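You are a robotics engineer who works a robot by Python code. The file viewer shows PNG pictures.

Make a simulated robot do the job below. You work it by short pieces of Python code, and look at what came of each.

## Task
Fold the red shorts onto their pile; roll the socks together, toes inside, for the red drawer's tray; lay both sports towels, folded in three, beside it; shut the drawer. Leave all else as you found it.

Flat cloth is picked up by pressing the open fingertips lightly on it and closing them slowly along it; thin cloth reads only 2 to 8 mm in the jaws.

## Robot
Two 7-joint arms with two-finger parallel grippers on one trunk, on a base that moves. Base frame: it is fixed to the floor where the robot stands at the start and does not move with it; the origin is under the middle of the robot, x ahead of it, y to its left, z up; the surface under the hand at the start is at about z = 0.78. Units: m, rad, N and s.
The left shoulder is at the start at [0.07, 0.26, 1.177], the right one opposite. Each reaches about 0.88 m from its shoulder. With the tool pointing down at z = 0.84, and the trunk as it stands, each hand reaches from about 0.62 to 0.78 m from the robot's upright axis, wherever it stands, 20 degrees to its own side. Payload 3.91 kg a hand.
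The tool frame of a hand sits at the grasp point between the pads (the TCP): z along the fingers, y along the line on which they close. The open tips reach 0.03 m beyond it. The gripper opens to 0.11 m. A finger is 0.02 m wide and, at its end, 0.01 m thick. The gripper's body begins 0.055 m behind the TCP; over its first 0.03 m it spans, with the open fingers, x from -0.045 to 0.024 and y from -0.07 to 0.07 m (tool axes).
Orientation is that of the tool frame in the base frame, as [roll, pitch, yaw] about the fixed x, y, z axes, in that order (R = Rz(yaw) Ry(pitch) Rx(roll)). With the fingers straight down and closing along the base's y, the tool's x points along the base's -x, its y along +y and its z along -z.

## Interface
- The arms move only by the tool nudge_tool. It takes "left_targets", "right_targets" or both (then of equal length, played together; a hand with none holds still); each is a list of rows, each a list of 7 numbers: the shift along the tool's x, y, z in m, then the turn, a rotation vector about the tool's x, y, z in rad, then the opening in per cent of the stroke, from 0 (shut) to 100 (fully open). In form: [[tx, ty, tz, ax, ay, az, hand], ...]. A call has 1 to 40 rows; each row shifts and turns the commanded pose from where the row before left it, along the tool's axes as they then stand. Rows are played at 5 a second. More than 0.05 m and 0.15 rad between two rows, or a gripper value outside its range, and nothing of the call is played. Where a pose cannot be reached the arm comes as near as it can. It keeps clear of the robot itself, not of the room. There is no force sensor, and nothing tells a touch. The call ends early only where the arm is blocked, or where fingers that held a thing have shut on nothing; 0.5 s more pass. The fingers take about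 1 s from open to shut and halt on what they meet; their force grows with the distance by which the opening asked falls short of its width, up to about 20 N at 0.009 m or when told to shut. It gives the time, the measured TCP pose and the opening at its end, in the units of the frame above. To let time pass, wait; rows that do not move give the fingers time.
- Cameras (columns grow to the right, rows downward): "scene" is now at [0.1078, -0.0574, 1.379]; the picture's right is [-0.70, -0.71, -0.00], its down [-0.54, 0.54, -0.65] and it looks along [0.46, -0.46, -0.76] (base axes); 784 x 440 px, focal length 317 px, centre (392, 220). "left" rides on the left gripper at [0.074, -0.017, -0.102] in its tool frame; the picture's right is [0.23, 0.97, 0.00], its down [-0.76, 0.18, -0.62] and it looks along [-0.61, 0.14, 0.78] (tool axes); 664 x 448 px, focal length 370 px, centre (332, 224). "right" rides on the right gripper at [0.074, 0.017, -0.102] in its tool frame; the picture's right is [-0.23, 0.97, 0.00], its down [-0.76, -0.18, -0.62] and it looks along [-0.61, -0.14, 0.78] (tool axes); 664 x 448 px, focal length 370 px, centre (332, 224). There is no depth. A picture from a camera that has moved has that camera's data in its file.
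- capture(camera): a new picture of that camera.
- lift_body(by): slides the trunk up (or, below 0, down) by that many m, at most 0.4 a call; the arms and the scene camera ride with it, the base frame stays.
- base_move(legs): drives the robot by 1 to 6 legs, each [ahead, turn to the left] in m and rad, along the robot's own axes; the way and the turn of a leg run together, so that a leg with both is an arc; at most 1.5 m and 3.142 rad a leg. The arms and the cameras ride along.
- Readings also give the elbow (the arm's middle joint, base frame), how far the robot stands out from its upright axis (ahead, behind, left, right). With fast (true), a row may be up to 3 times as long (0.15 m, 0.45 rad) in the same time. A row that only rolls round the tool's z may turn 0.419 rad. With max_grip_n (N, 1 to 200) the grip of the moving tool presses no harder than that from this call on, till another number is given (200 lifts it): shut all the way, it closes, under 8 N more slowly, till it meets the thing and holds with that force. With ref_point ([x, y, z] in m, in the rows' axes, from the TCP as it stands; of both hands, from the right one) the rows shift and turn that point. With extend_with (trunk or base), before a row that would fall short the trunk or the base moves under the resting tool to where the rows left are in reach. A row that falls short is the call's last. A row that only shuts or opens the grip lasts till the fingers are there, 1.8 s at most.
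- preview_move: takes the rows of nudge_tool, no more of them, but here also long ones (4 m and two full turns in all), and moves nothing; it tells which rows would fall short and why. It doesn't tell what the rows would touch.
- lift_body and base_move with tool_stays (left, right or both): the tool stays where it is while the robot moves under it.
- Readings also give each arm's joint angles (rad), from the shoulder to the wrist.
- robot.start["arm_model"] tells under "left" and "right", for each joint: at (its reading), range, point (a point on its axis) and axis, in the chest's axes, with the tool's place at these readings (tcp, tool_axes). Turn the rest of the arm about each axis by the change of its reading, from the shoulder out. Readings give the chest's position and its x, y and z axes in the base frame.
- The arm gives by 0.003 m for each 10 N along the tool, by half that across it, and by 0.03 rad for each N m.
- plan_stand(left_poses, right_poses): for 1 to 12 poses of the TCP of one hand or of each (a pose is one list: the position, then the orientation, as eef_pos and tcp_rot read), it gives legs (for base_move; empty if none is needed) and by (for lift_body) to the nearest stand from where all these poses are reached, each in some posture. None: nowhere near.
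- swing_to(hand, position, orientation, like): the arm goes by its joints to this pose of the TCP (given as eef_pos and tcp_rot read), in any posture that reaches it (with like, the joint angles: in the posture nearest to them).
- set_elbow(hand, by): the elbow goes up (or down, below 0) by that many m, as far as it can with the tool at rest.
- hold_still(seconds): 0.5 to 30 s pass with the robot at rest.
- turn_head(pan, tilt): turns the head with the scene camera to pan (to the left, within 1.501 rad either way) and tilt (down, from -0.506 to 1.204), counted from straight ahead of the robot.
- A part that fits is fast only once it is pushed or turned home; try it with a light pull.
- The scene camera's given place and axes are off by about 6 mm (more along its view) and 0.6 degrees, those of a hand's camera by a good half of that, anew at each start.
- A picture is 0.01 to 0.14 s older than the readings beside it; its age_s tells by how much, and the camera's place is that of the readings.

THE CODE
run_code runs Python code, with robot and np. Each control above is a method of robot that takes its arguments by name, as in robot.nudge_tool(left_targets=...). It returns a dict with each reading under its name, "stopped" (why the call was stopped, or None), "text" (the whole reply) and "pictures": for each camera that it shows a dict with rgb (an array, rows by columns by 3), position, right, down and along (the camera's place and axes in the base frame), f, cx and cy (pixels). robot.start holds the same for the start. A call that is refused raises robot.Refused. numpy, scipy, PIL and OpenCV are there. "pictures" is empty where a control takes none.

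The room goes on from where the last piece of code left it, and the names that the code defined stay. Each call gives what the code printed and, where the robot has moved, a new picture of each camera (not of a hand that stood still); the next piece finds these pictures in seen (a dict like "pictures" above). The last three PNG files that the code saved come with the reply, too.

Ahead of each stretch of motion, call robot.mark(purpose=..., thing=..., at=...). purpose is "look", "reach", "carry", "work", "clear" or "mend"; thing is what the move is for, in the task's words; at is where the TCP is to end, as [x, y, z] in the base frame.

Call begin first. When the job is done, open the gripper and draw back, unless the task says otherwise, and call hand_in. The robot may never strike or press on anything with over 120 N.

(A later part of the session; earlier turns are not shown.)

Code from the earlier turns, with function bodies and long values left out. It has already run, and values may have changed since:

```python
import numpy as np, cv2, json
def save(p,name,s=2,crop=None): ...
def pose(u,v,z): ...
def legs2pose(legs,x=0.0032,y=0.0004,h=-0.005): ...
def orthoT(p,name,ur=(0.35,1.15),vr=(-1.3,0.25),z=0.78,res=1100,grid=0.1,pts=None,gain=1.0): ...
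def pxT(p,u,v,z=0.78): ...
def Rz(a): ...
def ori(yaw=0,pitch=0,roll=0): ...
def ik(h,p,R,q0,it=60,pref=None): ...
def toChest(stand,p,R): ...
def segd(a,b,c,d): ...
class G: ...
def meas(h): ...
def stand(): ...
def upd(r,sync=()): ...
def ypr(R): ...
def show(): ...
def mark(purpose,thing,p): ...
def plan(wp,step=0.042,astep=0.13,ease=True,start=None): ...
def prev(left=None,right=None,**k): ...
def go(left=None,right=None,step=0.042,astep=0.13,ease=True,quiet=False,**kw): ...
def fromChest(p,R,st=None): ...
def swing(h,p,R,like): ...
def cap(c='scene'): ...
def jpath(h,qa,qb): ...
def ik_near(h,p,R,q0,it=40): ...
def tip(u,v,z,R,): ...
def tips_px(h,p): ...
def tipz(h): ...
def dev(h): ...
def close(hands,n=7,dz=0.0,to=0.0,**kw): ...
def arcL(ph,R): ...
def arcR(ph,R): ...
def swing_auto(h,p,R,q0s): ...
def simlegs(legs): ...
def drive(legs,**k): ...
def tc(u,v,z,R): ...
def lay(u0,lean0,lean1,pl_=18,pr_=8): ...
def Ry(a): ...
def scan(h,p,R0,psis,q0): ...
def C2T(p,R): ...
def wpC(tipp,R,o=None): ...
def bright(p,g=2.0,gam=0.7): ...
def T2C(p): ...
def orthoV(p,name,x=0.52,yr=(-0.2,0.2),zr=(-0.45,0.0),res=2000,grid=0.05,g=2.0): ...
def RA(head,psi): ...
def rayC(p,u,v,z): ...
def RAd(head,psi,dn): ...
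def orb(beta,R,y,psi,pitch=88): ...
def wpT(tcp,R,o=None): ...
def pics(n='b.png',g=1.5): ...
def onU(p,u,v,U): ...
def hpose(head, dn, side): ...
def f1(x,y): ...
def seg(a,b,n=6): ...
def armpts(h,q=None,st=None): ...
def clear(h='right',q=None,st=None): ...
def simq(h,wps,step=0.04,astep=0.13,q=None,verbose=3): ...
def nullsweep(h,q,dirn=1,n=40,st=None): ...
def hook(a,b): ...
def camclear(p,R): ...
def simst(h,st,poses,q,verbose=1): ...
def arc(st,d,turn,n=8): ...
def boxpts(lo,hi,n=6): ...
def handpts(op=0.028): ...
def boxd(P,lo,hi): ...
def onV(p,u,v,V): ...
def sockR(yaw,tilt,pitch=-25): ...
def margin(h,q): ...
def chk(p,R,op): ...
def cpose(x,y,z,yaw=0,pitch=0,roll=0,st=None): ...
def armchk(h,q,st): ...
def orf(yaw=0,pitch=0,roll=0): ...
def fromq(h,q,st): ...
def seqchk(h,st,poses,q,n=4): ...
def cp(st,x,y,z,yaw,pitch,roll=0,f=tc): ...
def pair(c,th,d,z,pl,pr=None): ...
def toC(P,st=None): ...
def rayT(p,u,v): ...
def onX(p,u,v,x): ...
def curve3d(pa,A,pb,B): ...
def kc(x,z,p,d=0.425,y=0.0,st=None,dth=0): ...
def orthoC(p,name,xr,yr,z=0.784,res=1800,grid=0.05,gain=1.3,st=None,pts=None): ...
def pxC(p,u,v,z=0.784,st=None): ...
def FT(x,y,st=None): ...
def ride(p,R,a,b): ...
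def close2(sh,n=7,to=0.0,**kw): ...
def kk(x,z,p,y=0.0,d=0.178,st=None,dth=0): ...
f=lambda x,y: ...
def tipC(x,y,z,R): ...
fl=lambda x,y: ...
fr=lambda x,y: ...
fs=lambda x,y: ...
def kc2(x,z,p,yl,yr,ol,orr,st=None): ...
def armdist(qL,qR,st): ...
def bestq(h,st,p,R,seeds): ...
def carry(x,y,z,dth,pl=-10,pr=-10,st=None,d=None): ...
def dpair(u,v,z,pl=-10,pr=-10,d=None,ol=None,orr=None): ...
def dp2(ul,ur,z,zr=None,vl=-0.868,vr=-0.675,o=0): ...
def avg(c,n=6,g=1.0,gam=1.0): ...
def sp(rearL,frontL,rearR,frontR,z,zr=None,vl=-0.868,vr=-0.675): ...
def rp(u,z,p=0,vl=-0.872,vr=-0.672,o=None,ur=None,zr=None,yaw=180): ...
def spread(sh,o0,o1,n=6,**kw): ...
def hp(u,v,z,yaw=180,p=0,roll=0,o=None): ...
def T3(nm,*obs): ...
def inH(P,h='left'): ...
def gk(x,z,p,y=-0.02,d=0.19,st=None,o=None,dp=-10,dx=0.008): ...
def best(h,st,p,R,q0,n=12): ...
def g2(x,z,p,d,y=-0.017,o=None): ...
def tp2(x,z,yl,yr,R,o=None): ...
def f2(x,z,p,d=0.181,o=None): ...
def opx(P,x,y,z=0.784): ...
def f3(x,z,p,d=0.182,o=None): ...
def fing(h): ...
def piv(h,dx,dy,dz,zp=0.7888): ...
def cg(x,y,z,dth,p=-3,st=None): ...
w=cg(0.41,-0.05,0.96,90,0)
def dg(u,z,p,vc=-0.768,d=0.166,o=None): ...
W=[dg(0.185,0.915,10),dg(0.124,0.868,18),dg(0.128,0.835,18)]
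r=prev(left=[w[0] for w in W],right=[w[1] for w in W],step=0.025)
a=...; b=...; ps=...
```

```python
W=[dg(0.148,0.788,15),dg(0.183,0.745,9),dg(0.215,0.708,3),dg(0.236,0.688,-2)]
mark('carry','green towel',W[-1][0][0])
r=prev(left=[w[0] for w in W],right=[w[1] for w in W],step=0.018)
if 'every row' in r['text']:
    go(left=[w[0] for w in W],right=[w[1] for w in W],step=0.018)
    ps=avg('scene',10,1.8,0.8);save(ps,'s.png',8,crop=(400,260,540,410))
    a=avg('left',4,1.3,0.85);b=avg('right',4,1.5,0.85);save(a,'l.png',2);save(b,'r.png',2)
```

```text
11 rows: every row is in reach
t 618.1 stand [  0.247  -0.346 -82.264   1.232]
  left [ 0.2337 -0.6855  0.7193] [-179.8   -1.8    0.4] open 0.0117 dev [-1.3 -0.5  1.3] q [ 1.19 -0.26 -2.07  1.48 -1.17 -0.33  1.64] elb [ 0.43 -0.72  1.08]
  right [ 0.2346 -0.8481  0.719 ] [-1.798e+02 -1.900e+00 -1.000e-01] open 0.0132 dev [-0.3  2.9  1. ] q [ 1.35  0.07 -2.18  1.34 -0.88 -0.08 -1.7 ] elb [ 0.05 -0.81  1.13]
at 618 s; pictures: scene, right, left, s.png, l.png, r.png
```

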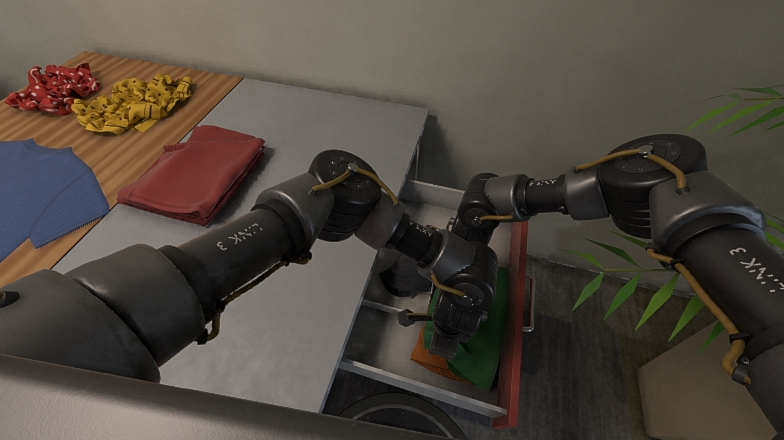

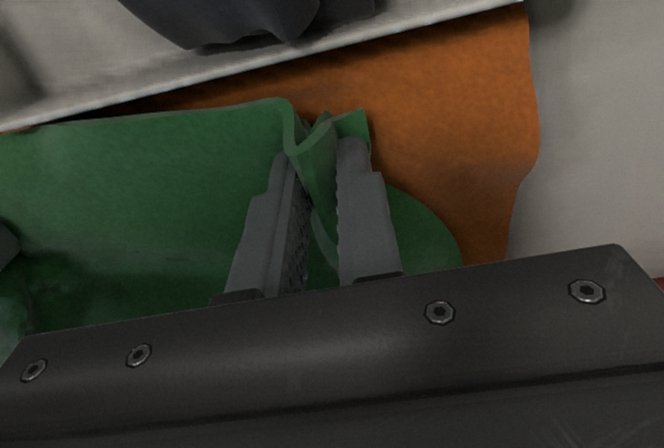

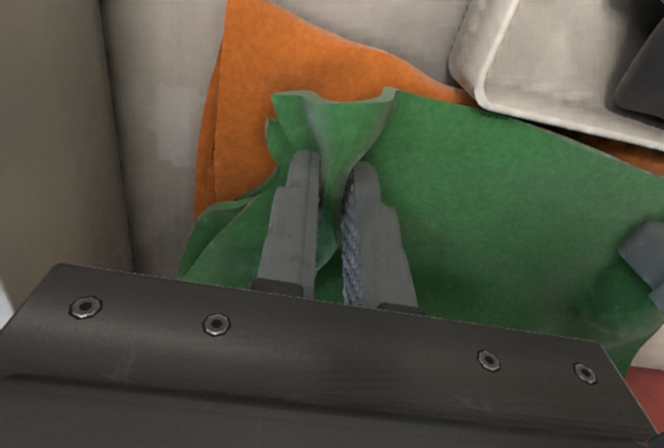

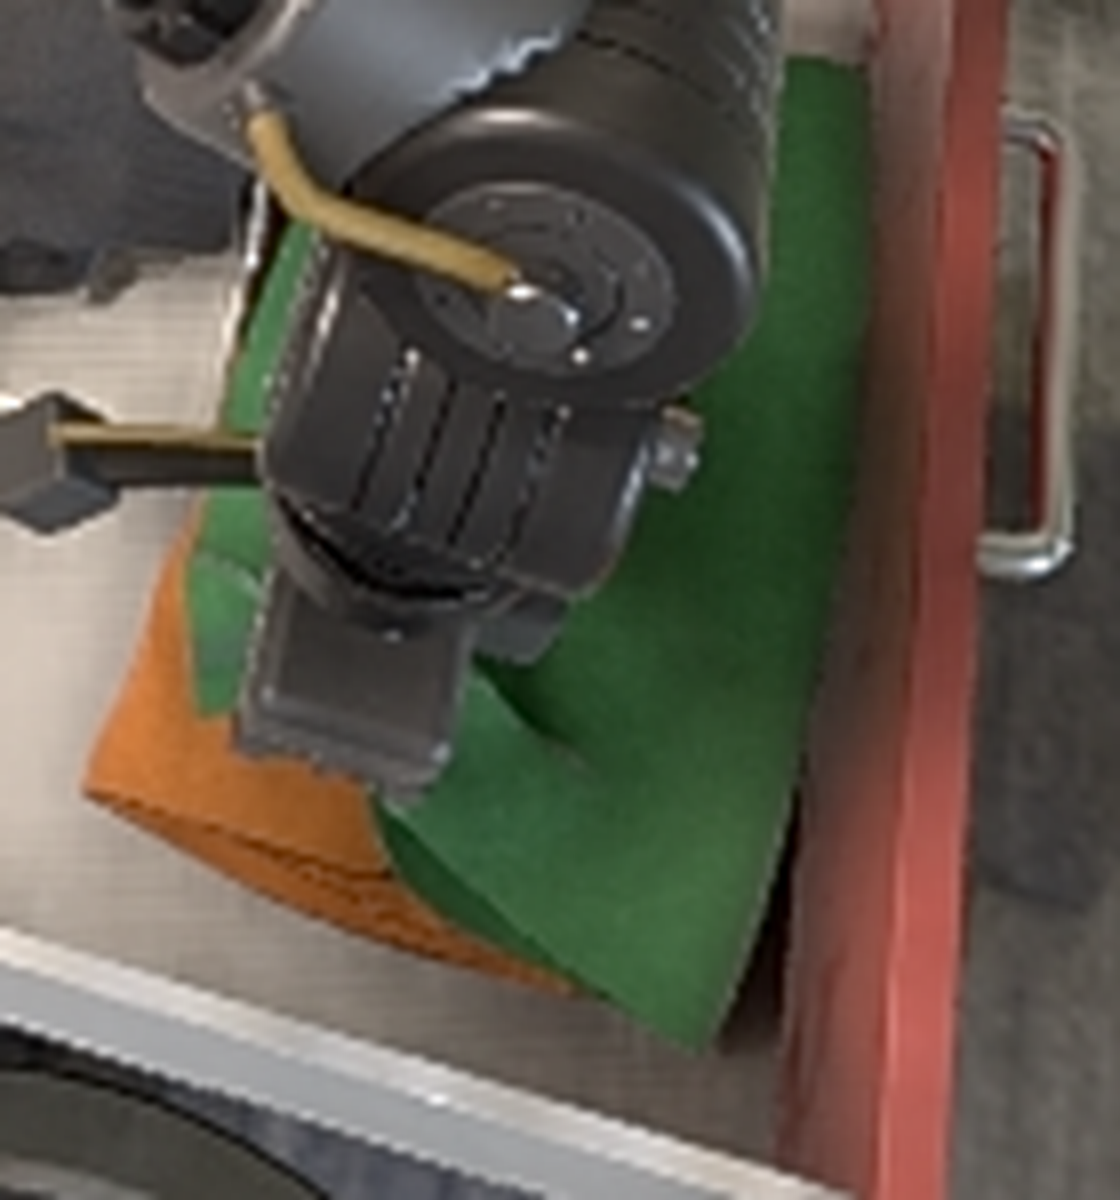

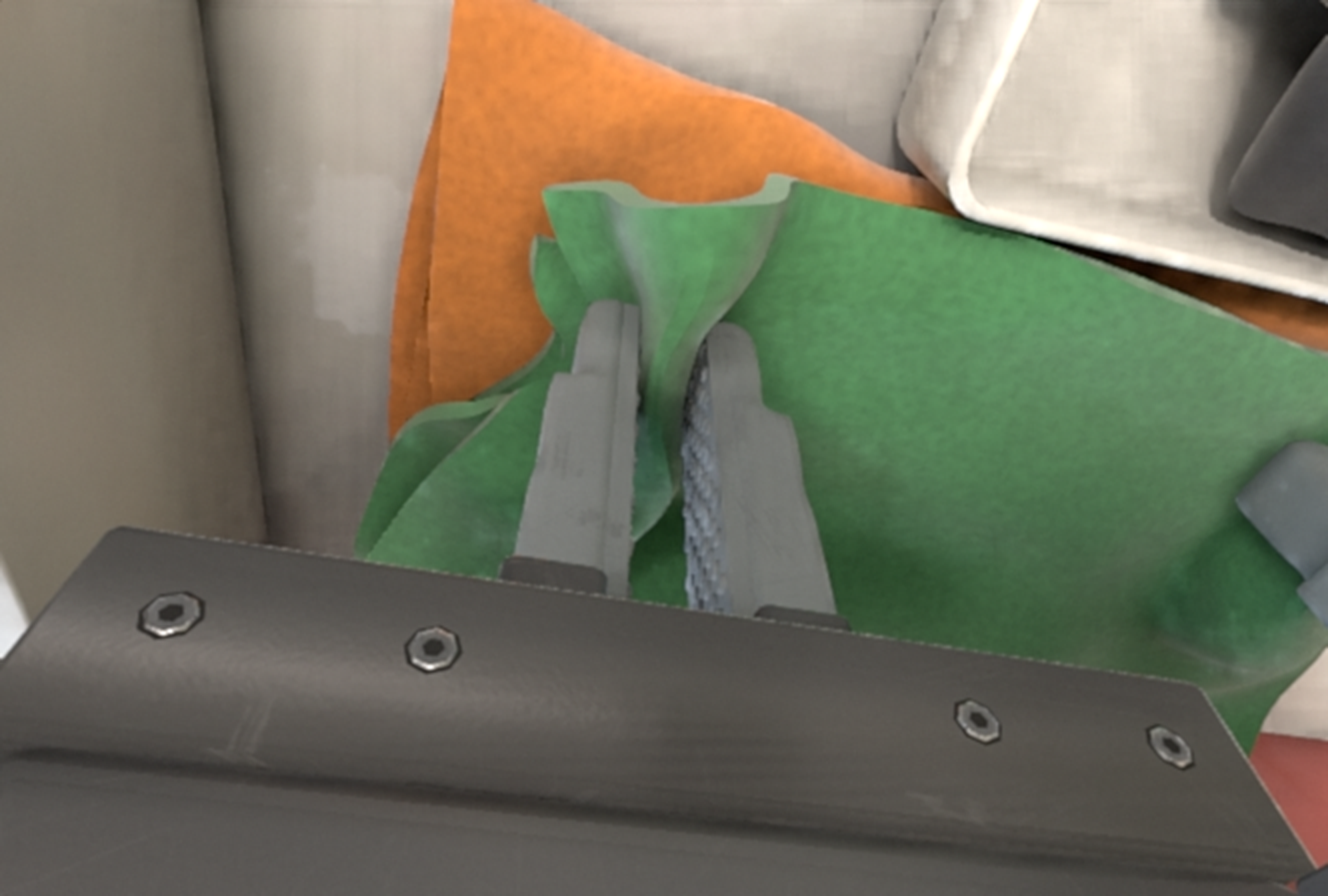

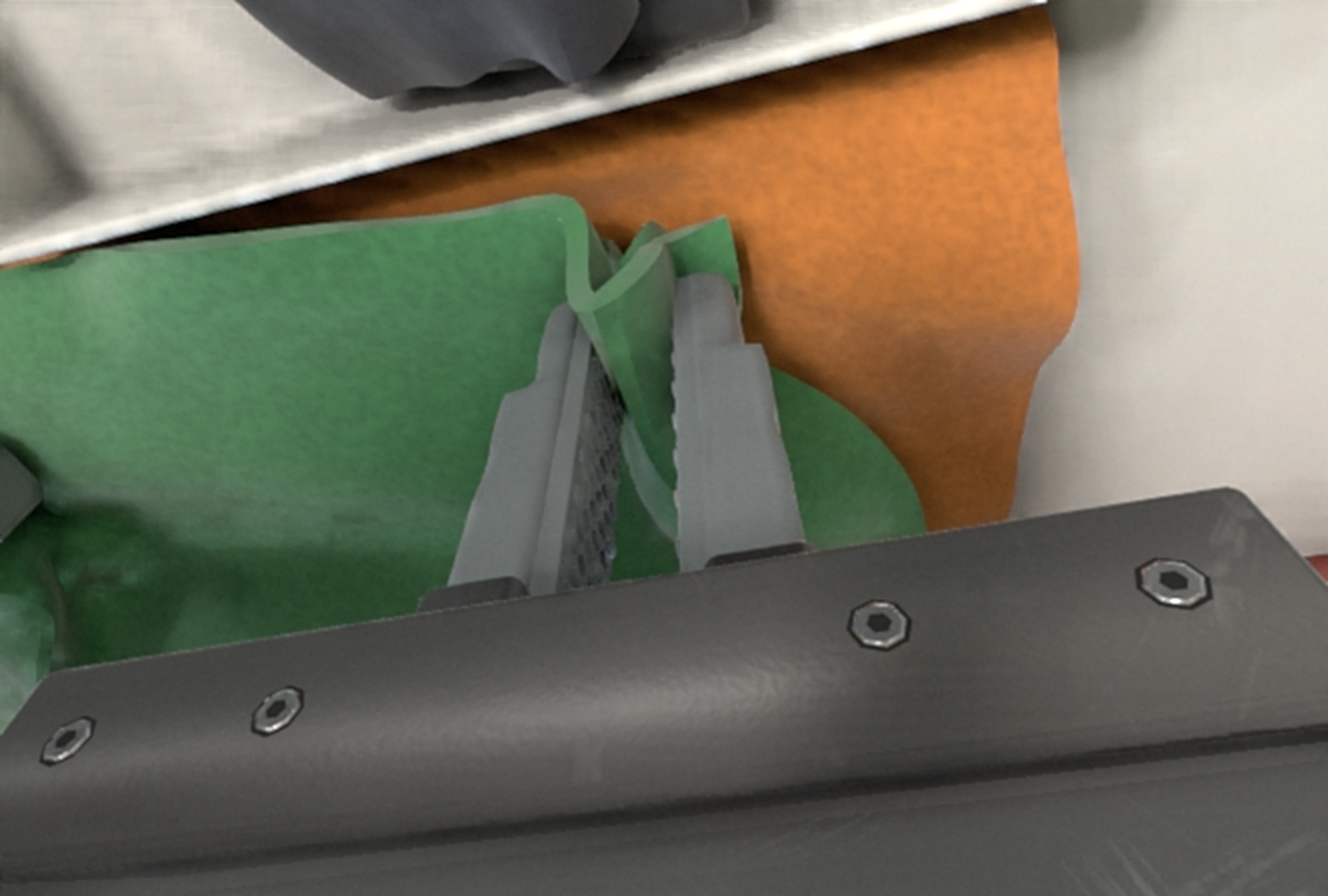

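```python
w=dg(0.239,0.6725,-3)
go(left=[w[0]],right=[w[1]],step=0.006,quiet=True);print(dev('left'),dev('right'),tipz('left'),tipz('right'))
a=avg('left',4,1.3,0.85);b=avg('right',4,1.5,0.85);save(np.hstack([a['rgb'][40:300,150:500],b['rgb'][40:300,150:500]]),'h.png',2)
```

```text
[-2.3 -0.1  5.3] [-0.2  3.3  5.9] [np.float64(0.6772288249879291), np.float64(0.6774691187863805)] [np.float64(0.6779554213028856), np.float64(0.6778865357406743)]
at 620 s; pictures: scene, right, left, h.png
```

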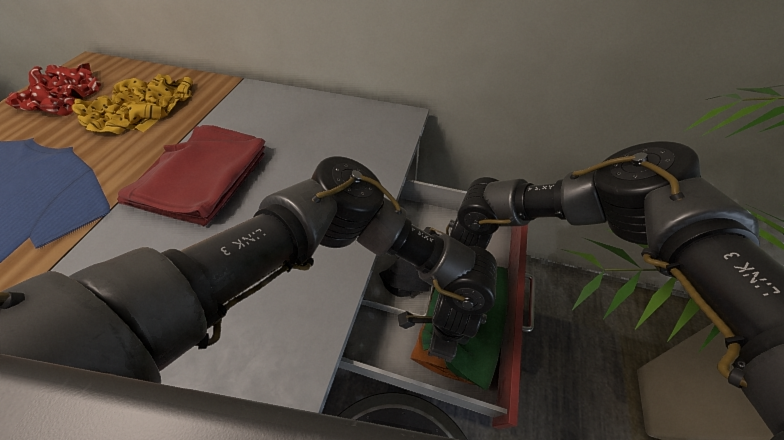

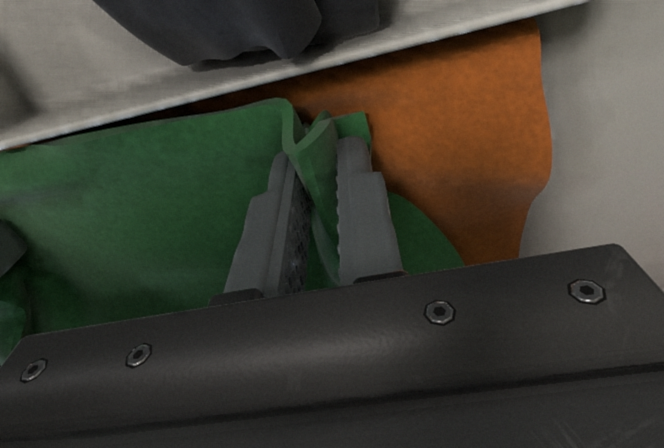

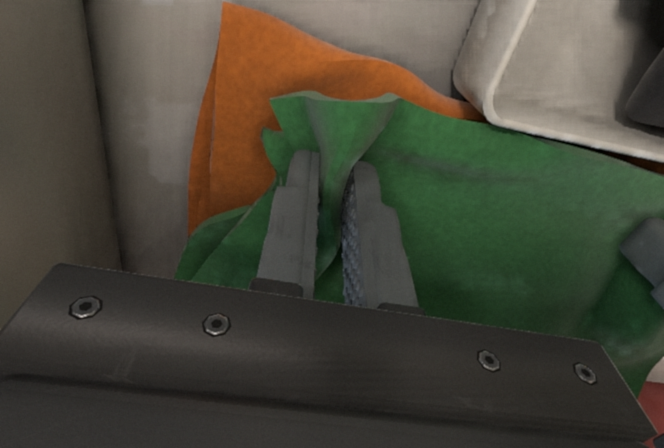

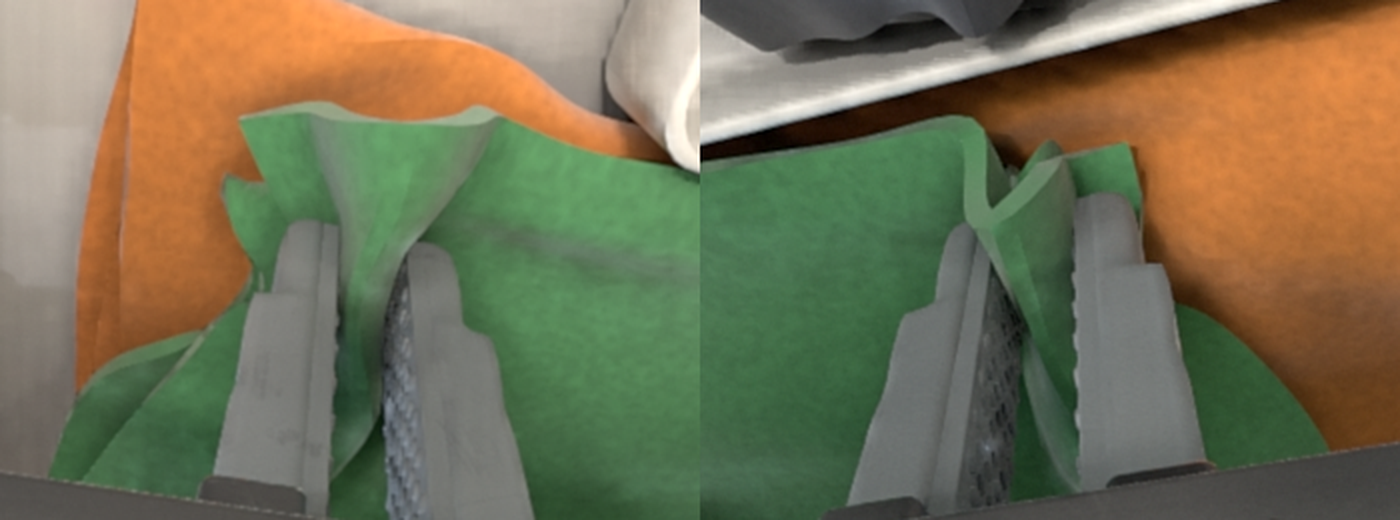

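```python
mark('clear','green towel',G.cmd['left'][0]+np.array([0,0.021,0.003]))
rows={}
for h,s in (('left',1),('right',-1)):
    p,R=G.cmd[h];d0=R.T@np.array([0,0,0.003]);d=R.T@np.array([0,s*0.021,-0.0015])/6
    rows[h+'_targets']=[[*map(float,d0),0,0,0,11.0]]+[[*map(float,d),0,0,0,float(11+43*(i+1)/6)] for i in range(6)]
    G.cmd[h]=(p+np.array([0,s*0.021,0.0015]),R);G.op[h]=54
upd(robot.nudge_tool(**rows,max_grip_n=200));show()
ps=avg('scene',10,1.8,0.8);save(ps,'s.png',8,crop=(400,260,540,410))
a=avg('left',4,1.3,0.85);b=avg('right',4,1.5,0.85);save(a,'l.png',2);save(b,'r.png',2)
```

```text
t 621.4 stand [  0.247  -0.346 -82.264   1.231]
  left [ 0.2368 -0.663   0.7062] [179.8  -3.1   0.7] open 0.0597 dev [-0.6  1.   2.2] q [ 1.15 -0.27 -2.1   1.5  -1.19 -0.38  1.68] elb [ 0.43 -0.71  1.07]
  right [ 0.2379 -0.8688  0.7077] [-179.9   -2.9   -0.2] open 0.0603 dev [0.4 3.2 3.7] q [ 1.31  0.06 -2.16  1.21 -0.87 -0.03 -1.8 ] elb [ 0.05 -0.81  1.12]
at 621 s; pictures: scene, right, left, s.png, l.png, r.png
```

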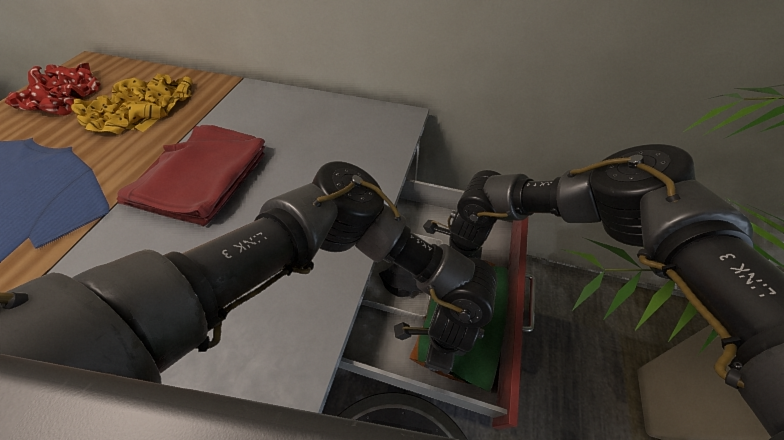

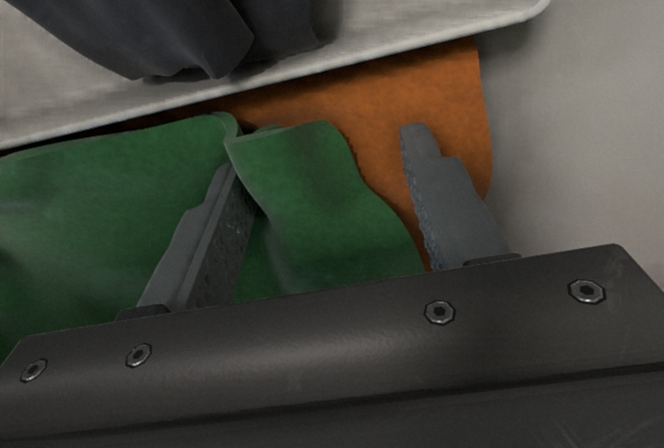

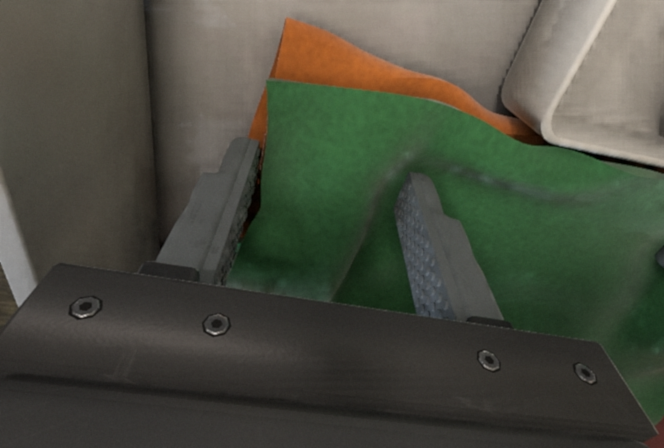

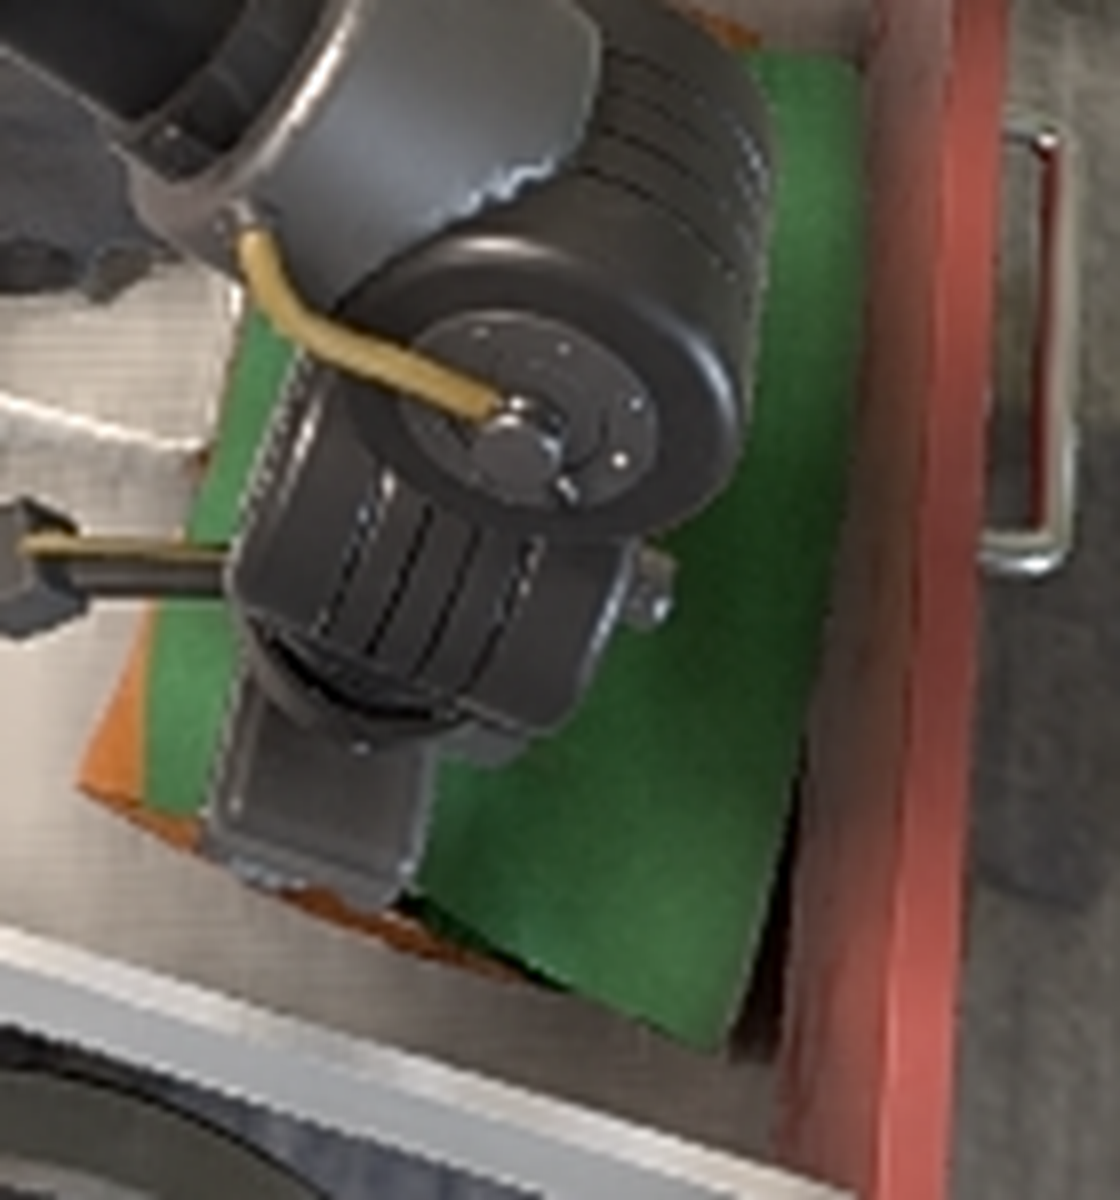

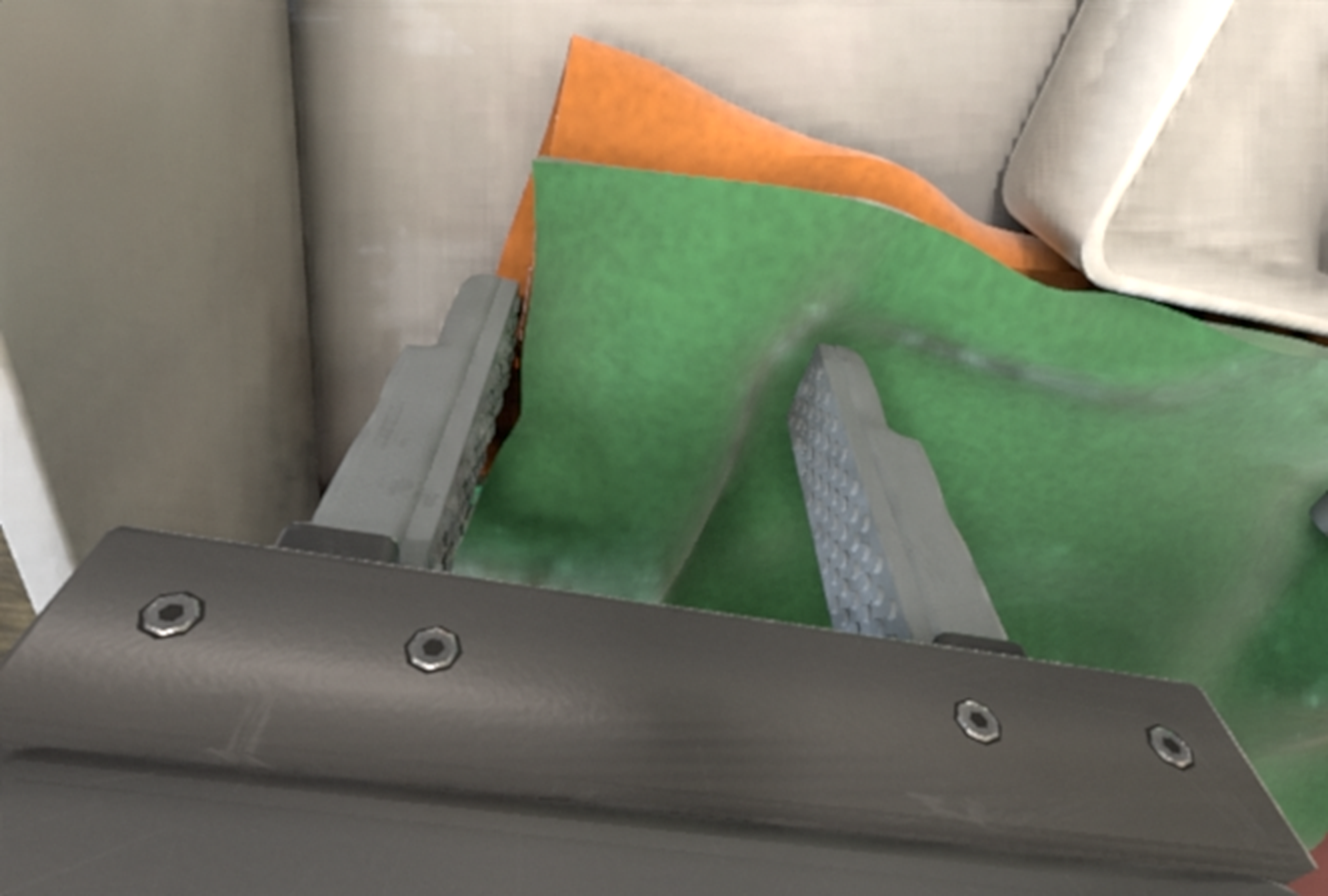

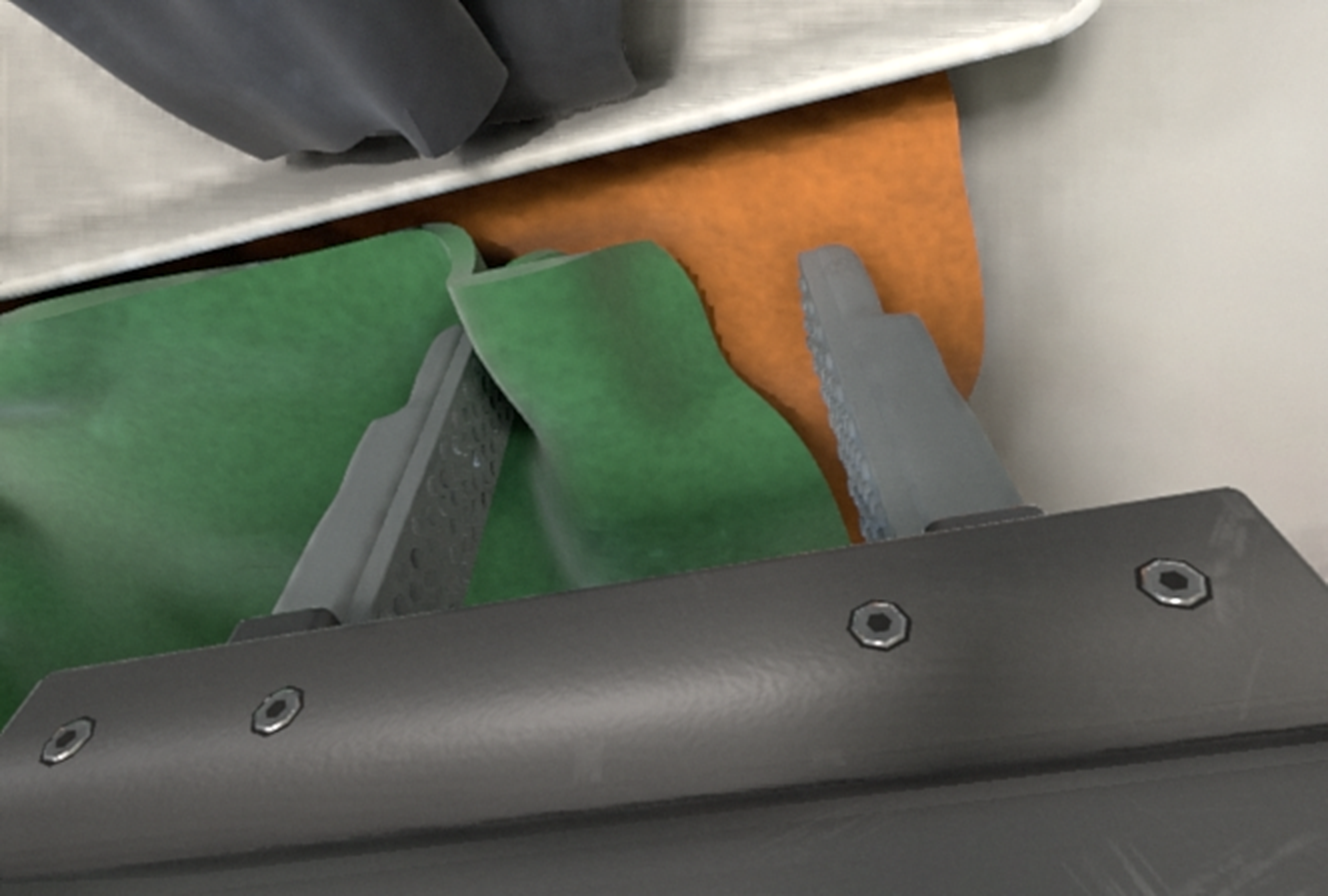

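```python
p0,R0=G.cmd['right']
WR=[(p0+np.array([0,-0.006,0.006]),R0,None),(p0+np.array([0,-0.058,0.006]),R0,None)]
mark('work','green towel',WR[-1][0])
r=prev(right=WR,step=0.012)
if 'every row' in r['text']:
    go(right=WR,step=0.012);print(tipz('right'))
    b=avg('right',4,1.5,0.85);save(b,'r.png',2)
```

```text
7 rows: every row is in reach
t 623.3 stand [  0.247  -0.346 -82.264   1.231]
  left [ 0.237  -0.6635  0.7062] [179.8  -3.1   0.8] open 0.0597 dev [-0.4  0.5  2.2] q [ 1.15 -0.27 -2.1   1.5  -1.19 -0.38  1.68] elb [ 0.43 -0.71  1.07]
  right [ 0.2377 -0.9278  0.713 ] [-179.9   -3.1   -0.2] open 0.06 dev [0.3 2.2 3. ] q [ 1.31 -0.01 -2.2   0.92 -0.86  0.16 -1.94] elb [ 0.07 -0.8   1.12]
[np.float64(0.6826225695977904), np.float64(0.68238580060007)]
at 623 s; pictures: scene, right, r.png
```

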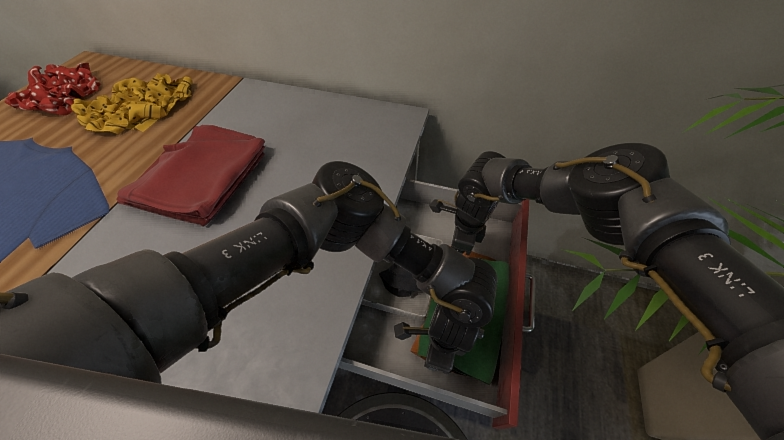

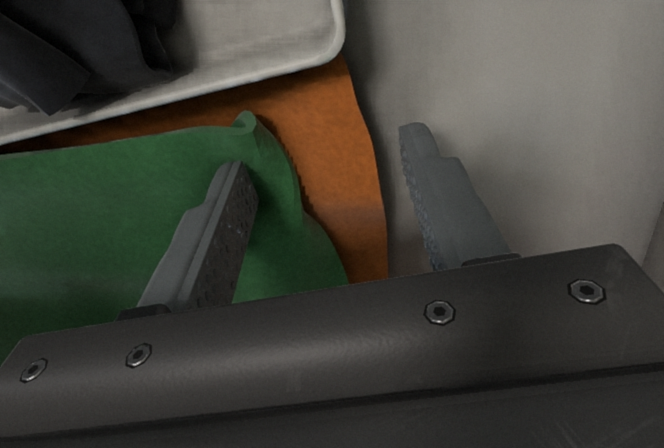

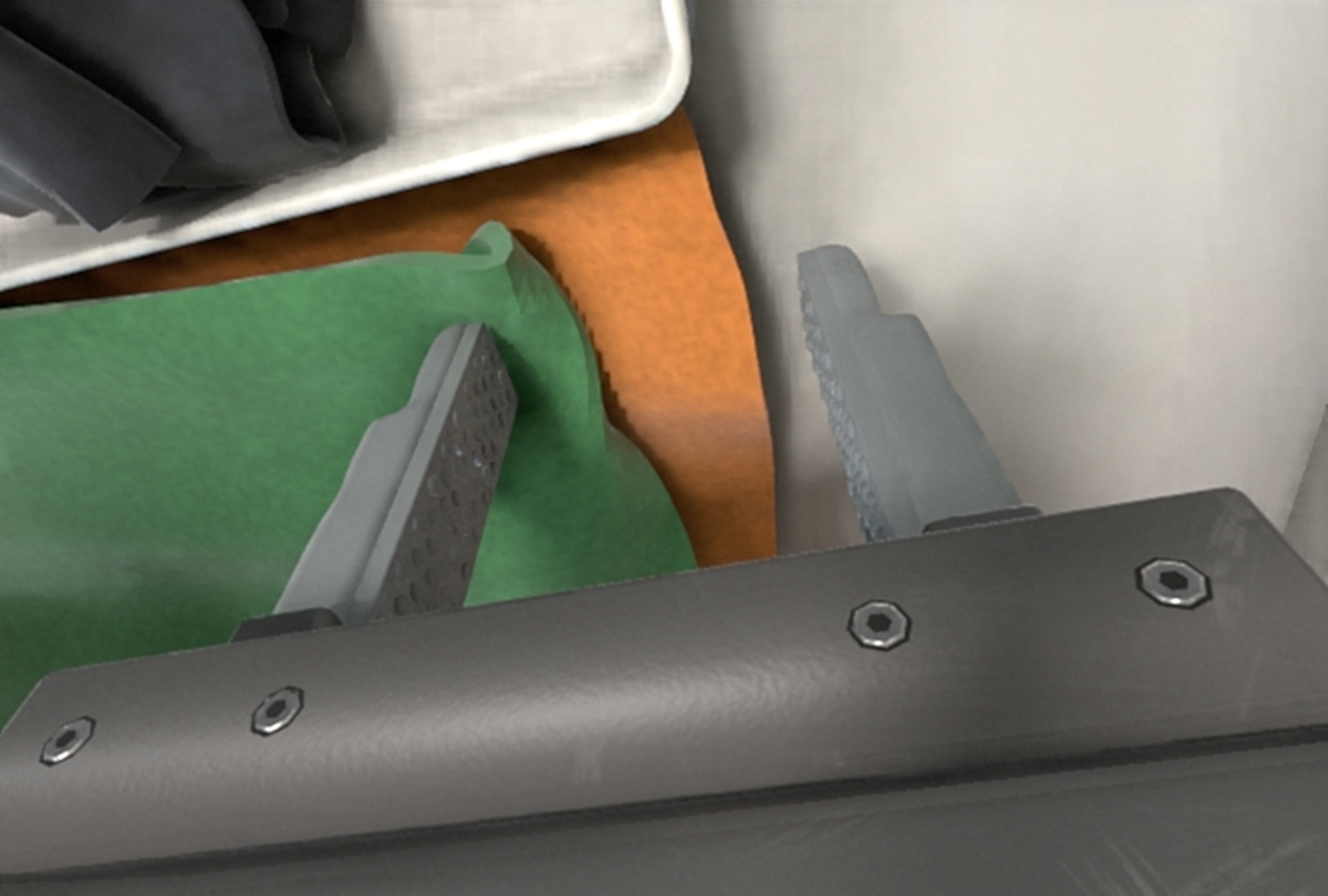

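```python
pl0,Rl0=G.cmd['left'];pr0,Rr0=G.cmd['right']
WL=[(pl0+np.array([0,0,0.04]),Rl0,54),hp(0.29,-0.62,0.88,180,0,o=54)]
WR=[(pr0+np.array([0,0,0.04]),Rr0,54),hp(0.26,-0.88,0.88,180,0,o=54)]
mark('clear','green towel',WL[-1][0])
r=prev(left=WL,right=WR)
if 'every row' in r['text']:
    go(left=WL,right=WR)
    ps=avg('scene',10,1.8,0.8);save(ps,'s.png',6,crop=(360,220,540,420))
    a=avg('left',4,1.3,0.85);b=avg('right',4,1.5,0.85);save(a,'l.png',2);save(b,'r.png',2)
```

```text
7 rows: every row is in reach
t 625.3 stand [  0.247  -0.346 -82.264   1.23 ]
  left [ 0.2901 -0.619   0.911 ] [ 1.798e+02 -1.000e-01 -0.000e+00] open 0.0588 dev [0.1 1.  1. ] q [ 1.67 -0.19 -1.9   2.27 -1.24 -0.14  2.29] elb [ 0.46 -0.76  1.26]
  right [ 0.2598 -0.879   0.9118] [-1.799e+02  1.000e-01  1.000e-01] open 0.0594 dev [-0.2  1.   1.8] q [ 1.69  0.08 -1.98  1.52 -1.18  0.13 -1.57] elb [ 0.05 -0.83  1.26]
at 625 s; pictures: scene, right, left, s.png, l.png, r.png
```

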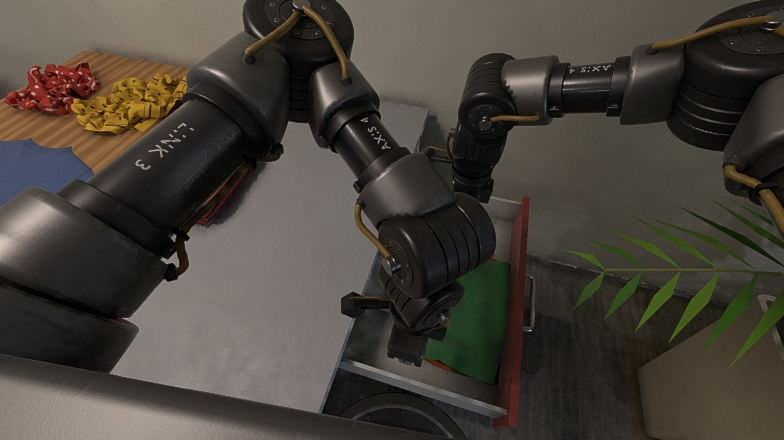

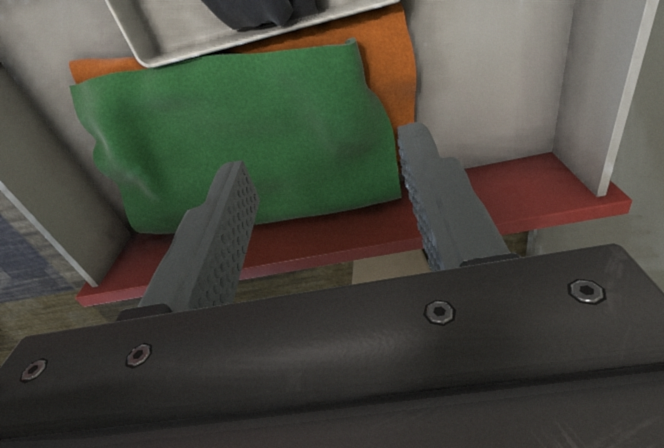

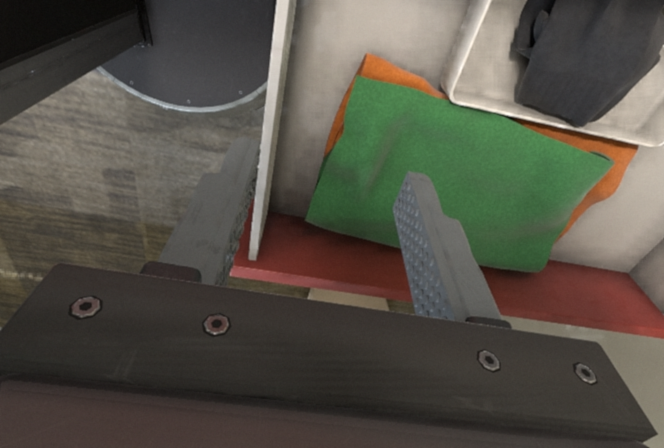

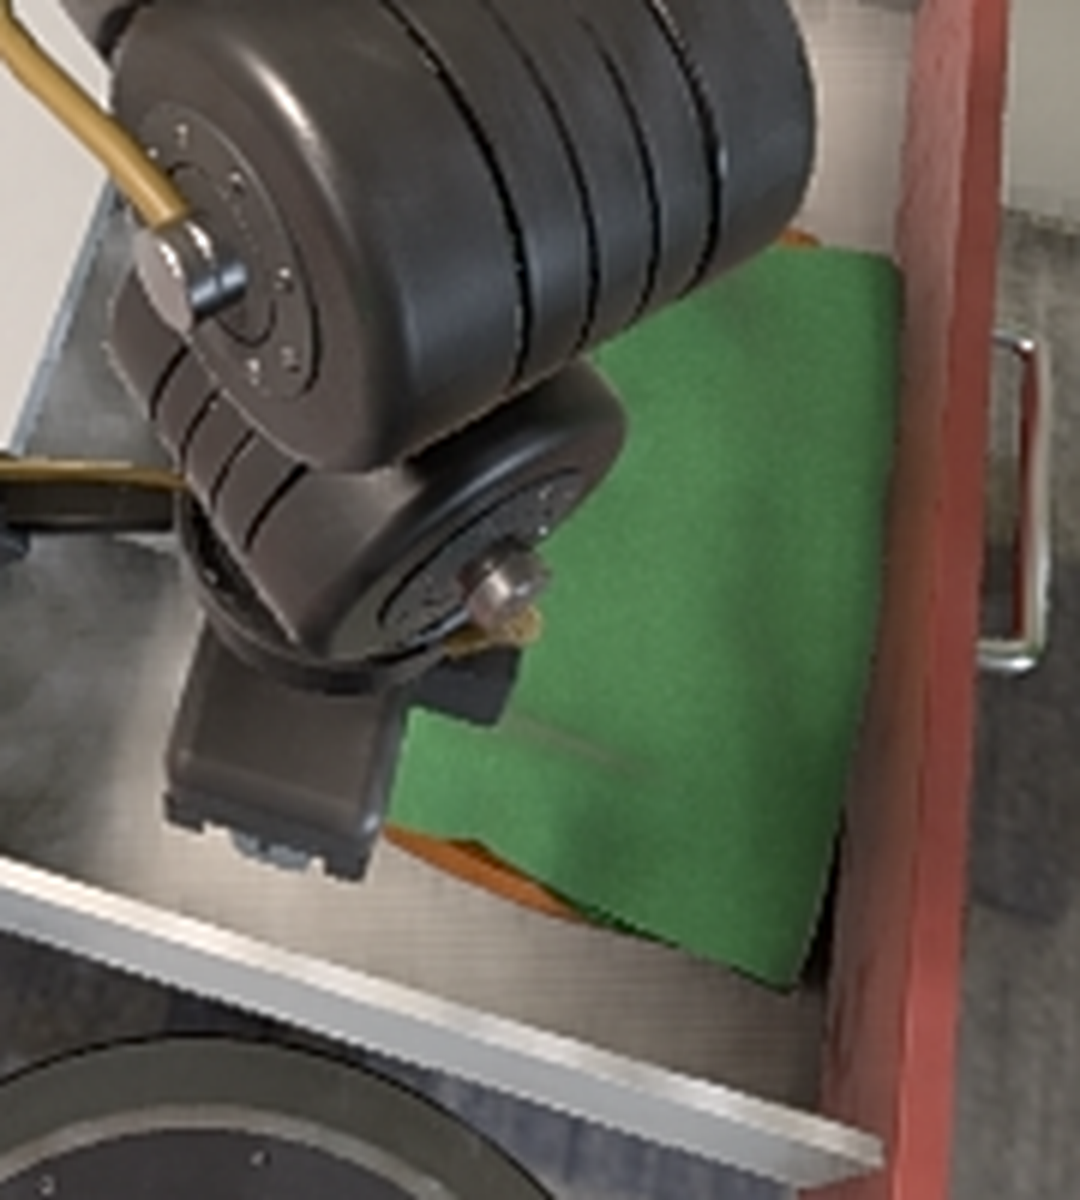

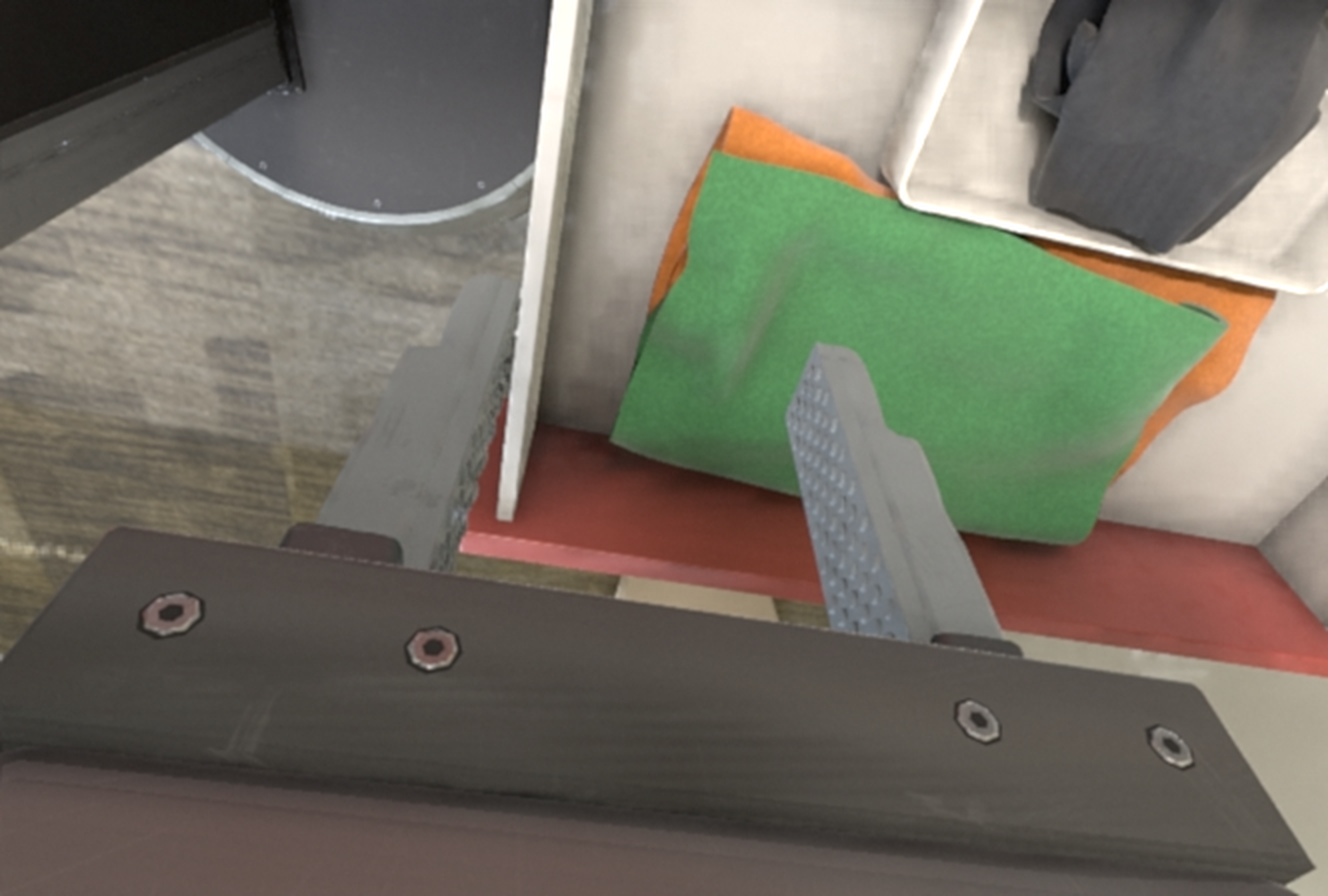

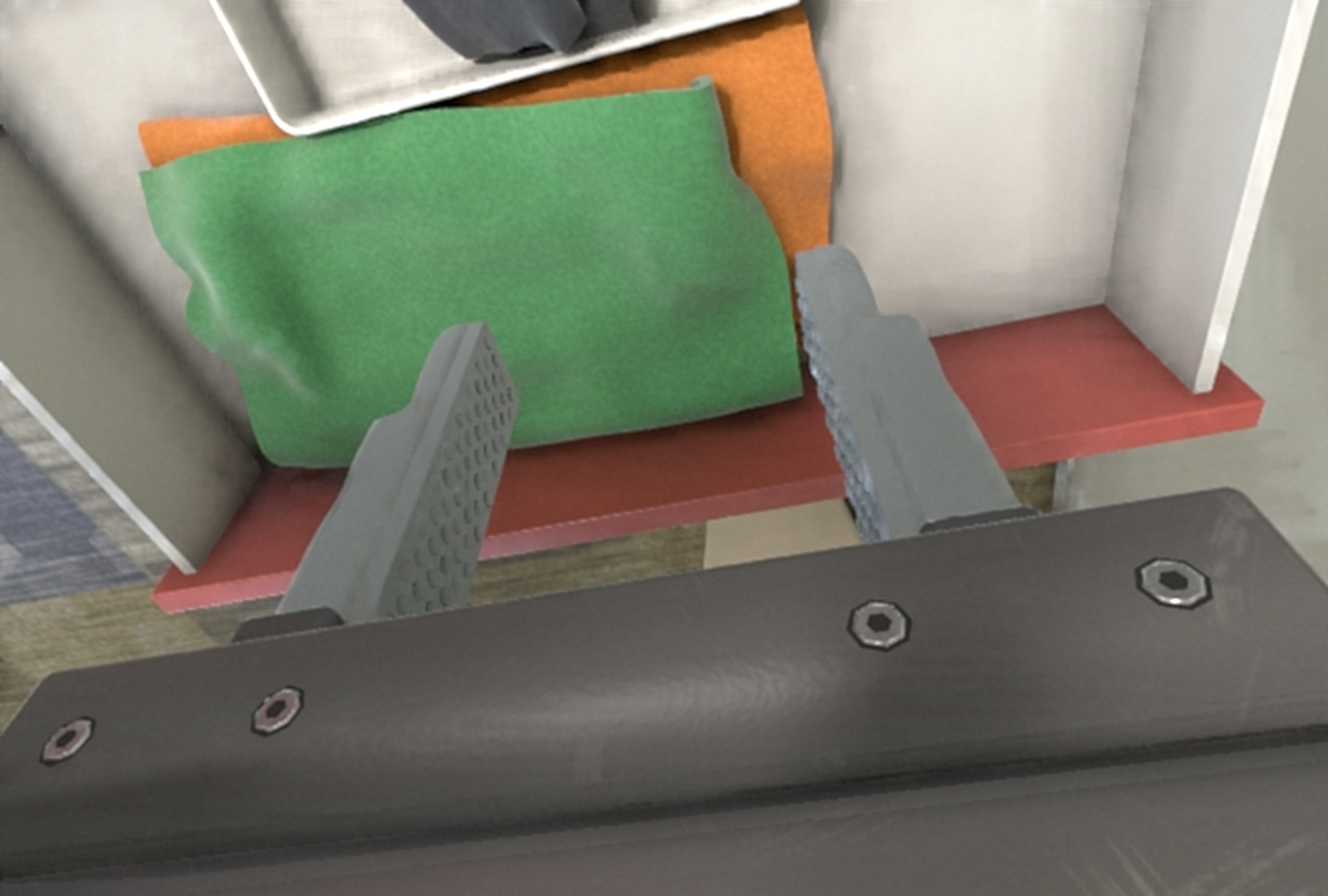

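```python
T3('g near rear',(a,712/2,151/2),(b,140/2,173/2))
T3('g far rear',(a,1227/2,323/2),(b,708/2,78/2))
T3('g far front',(a,1085/2,540/2),(b,801/2,396/2))
T3('g near front',(a,612/2,441/2),(b,268/2,462/2))
T3('o near rear',(a,735/2,107/2),(b,140/2,124/2))
T3('tray corner',(a,905/2,203/2),(b,293/2,132/2))
T3('panel near top',(a,463/2,552/2),(b,165/2,612/2))
T3('sock tip',(a,1165/2,250/2),(b,565/2,50/2))
orthoT(a,'o.png',ur=(0.06,0.42),vr=(-1.0,-0.56),z=0.68,res=2400,grid=0.05)
```

```text
g near rear [ 0.276 -0.645  0.684] [array([ 1.4, -4. ]), array([1.5, 4.1])]
g far rear [ 0.262 -0.897  0.707] [array([ 2.7, -3.8]), array([0.3, 5.5])]
g far front [ 0.113 -0.915  0.706] [array([-0.3,  1.1]), array([-0.2, -1.4])]
g near front [ 0.131 -0.63   0.709] [array([ 0.9, -3.1]), array([0.2, 3. ])]
o near rear [ 0.293 -0.651  0.674] [array([ 1.5, -4. ]), array([1.6, 4.1])]
tray corner [ 0.279 -0.729  0.701] [array([ 2.1, -4.3]), array([1.4, 5. ])]
panel near top [ 0.087 -0.567  0.763] [array([ 0.5, -1.7]), array([-0.1,  1.5])]
sock tip [ 0.285 -0.846  0.706] [array([ 1.5, -2.3]), array([0.4, 3.1])]
at 625 s; pictures: o.png
```

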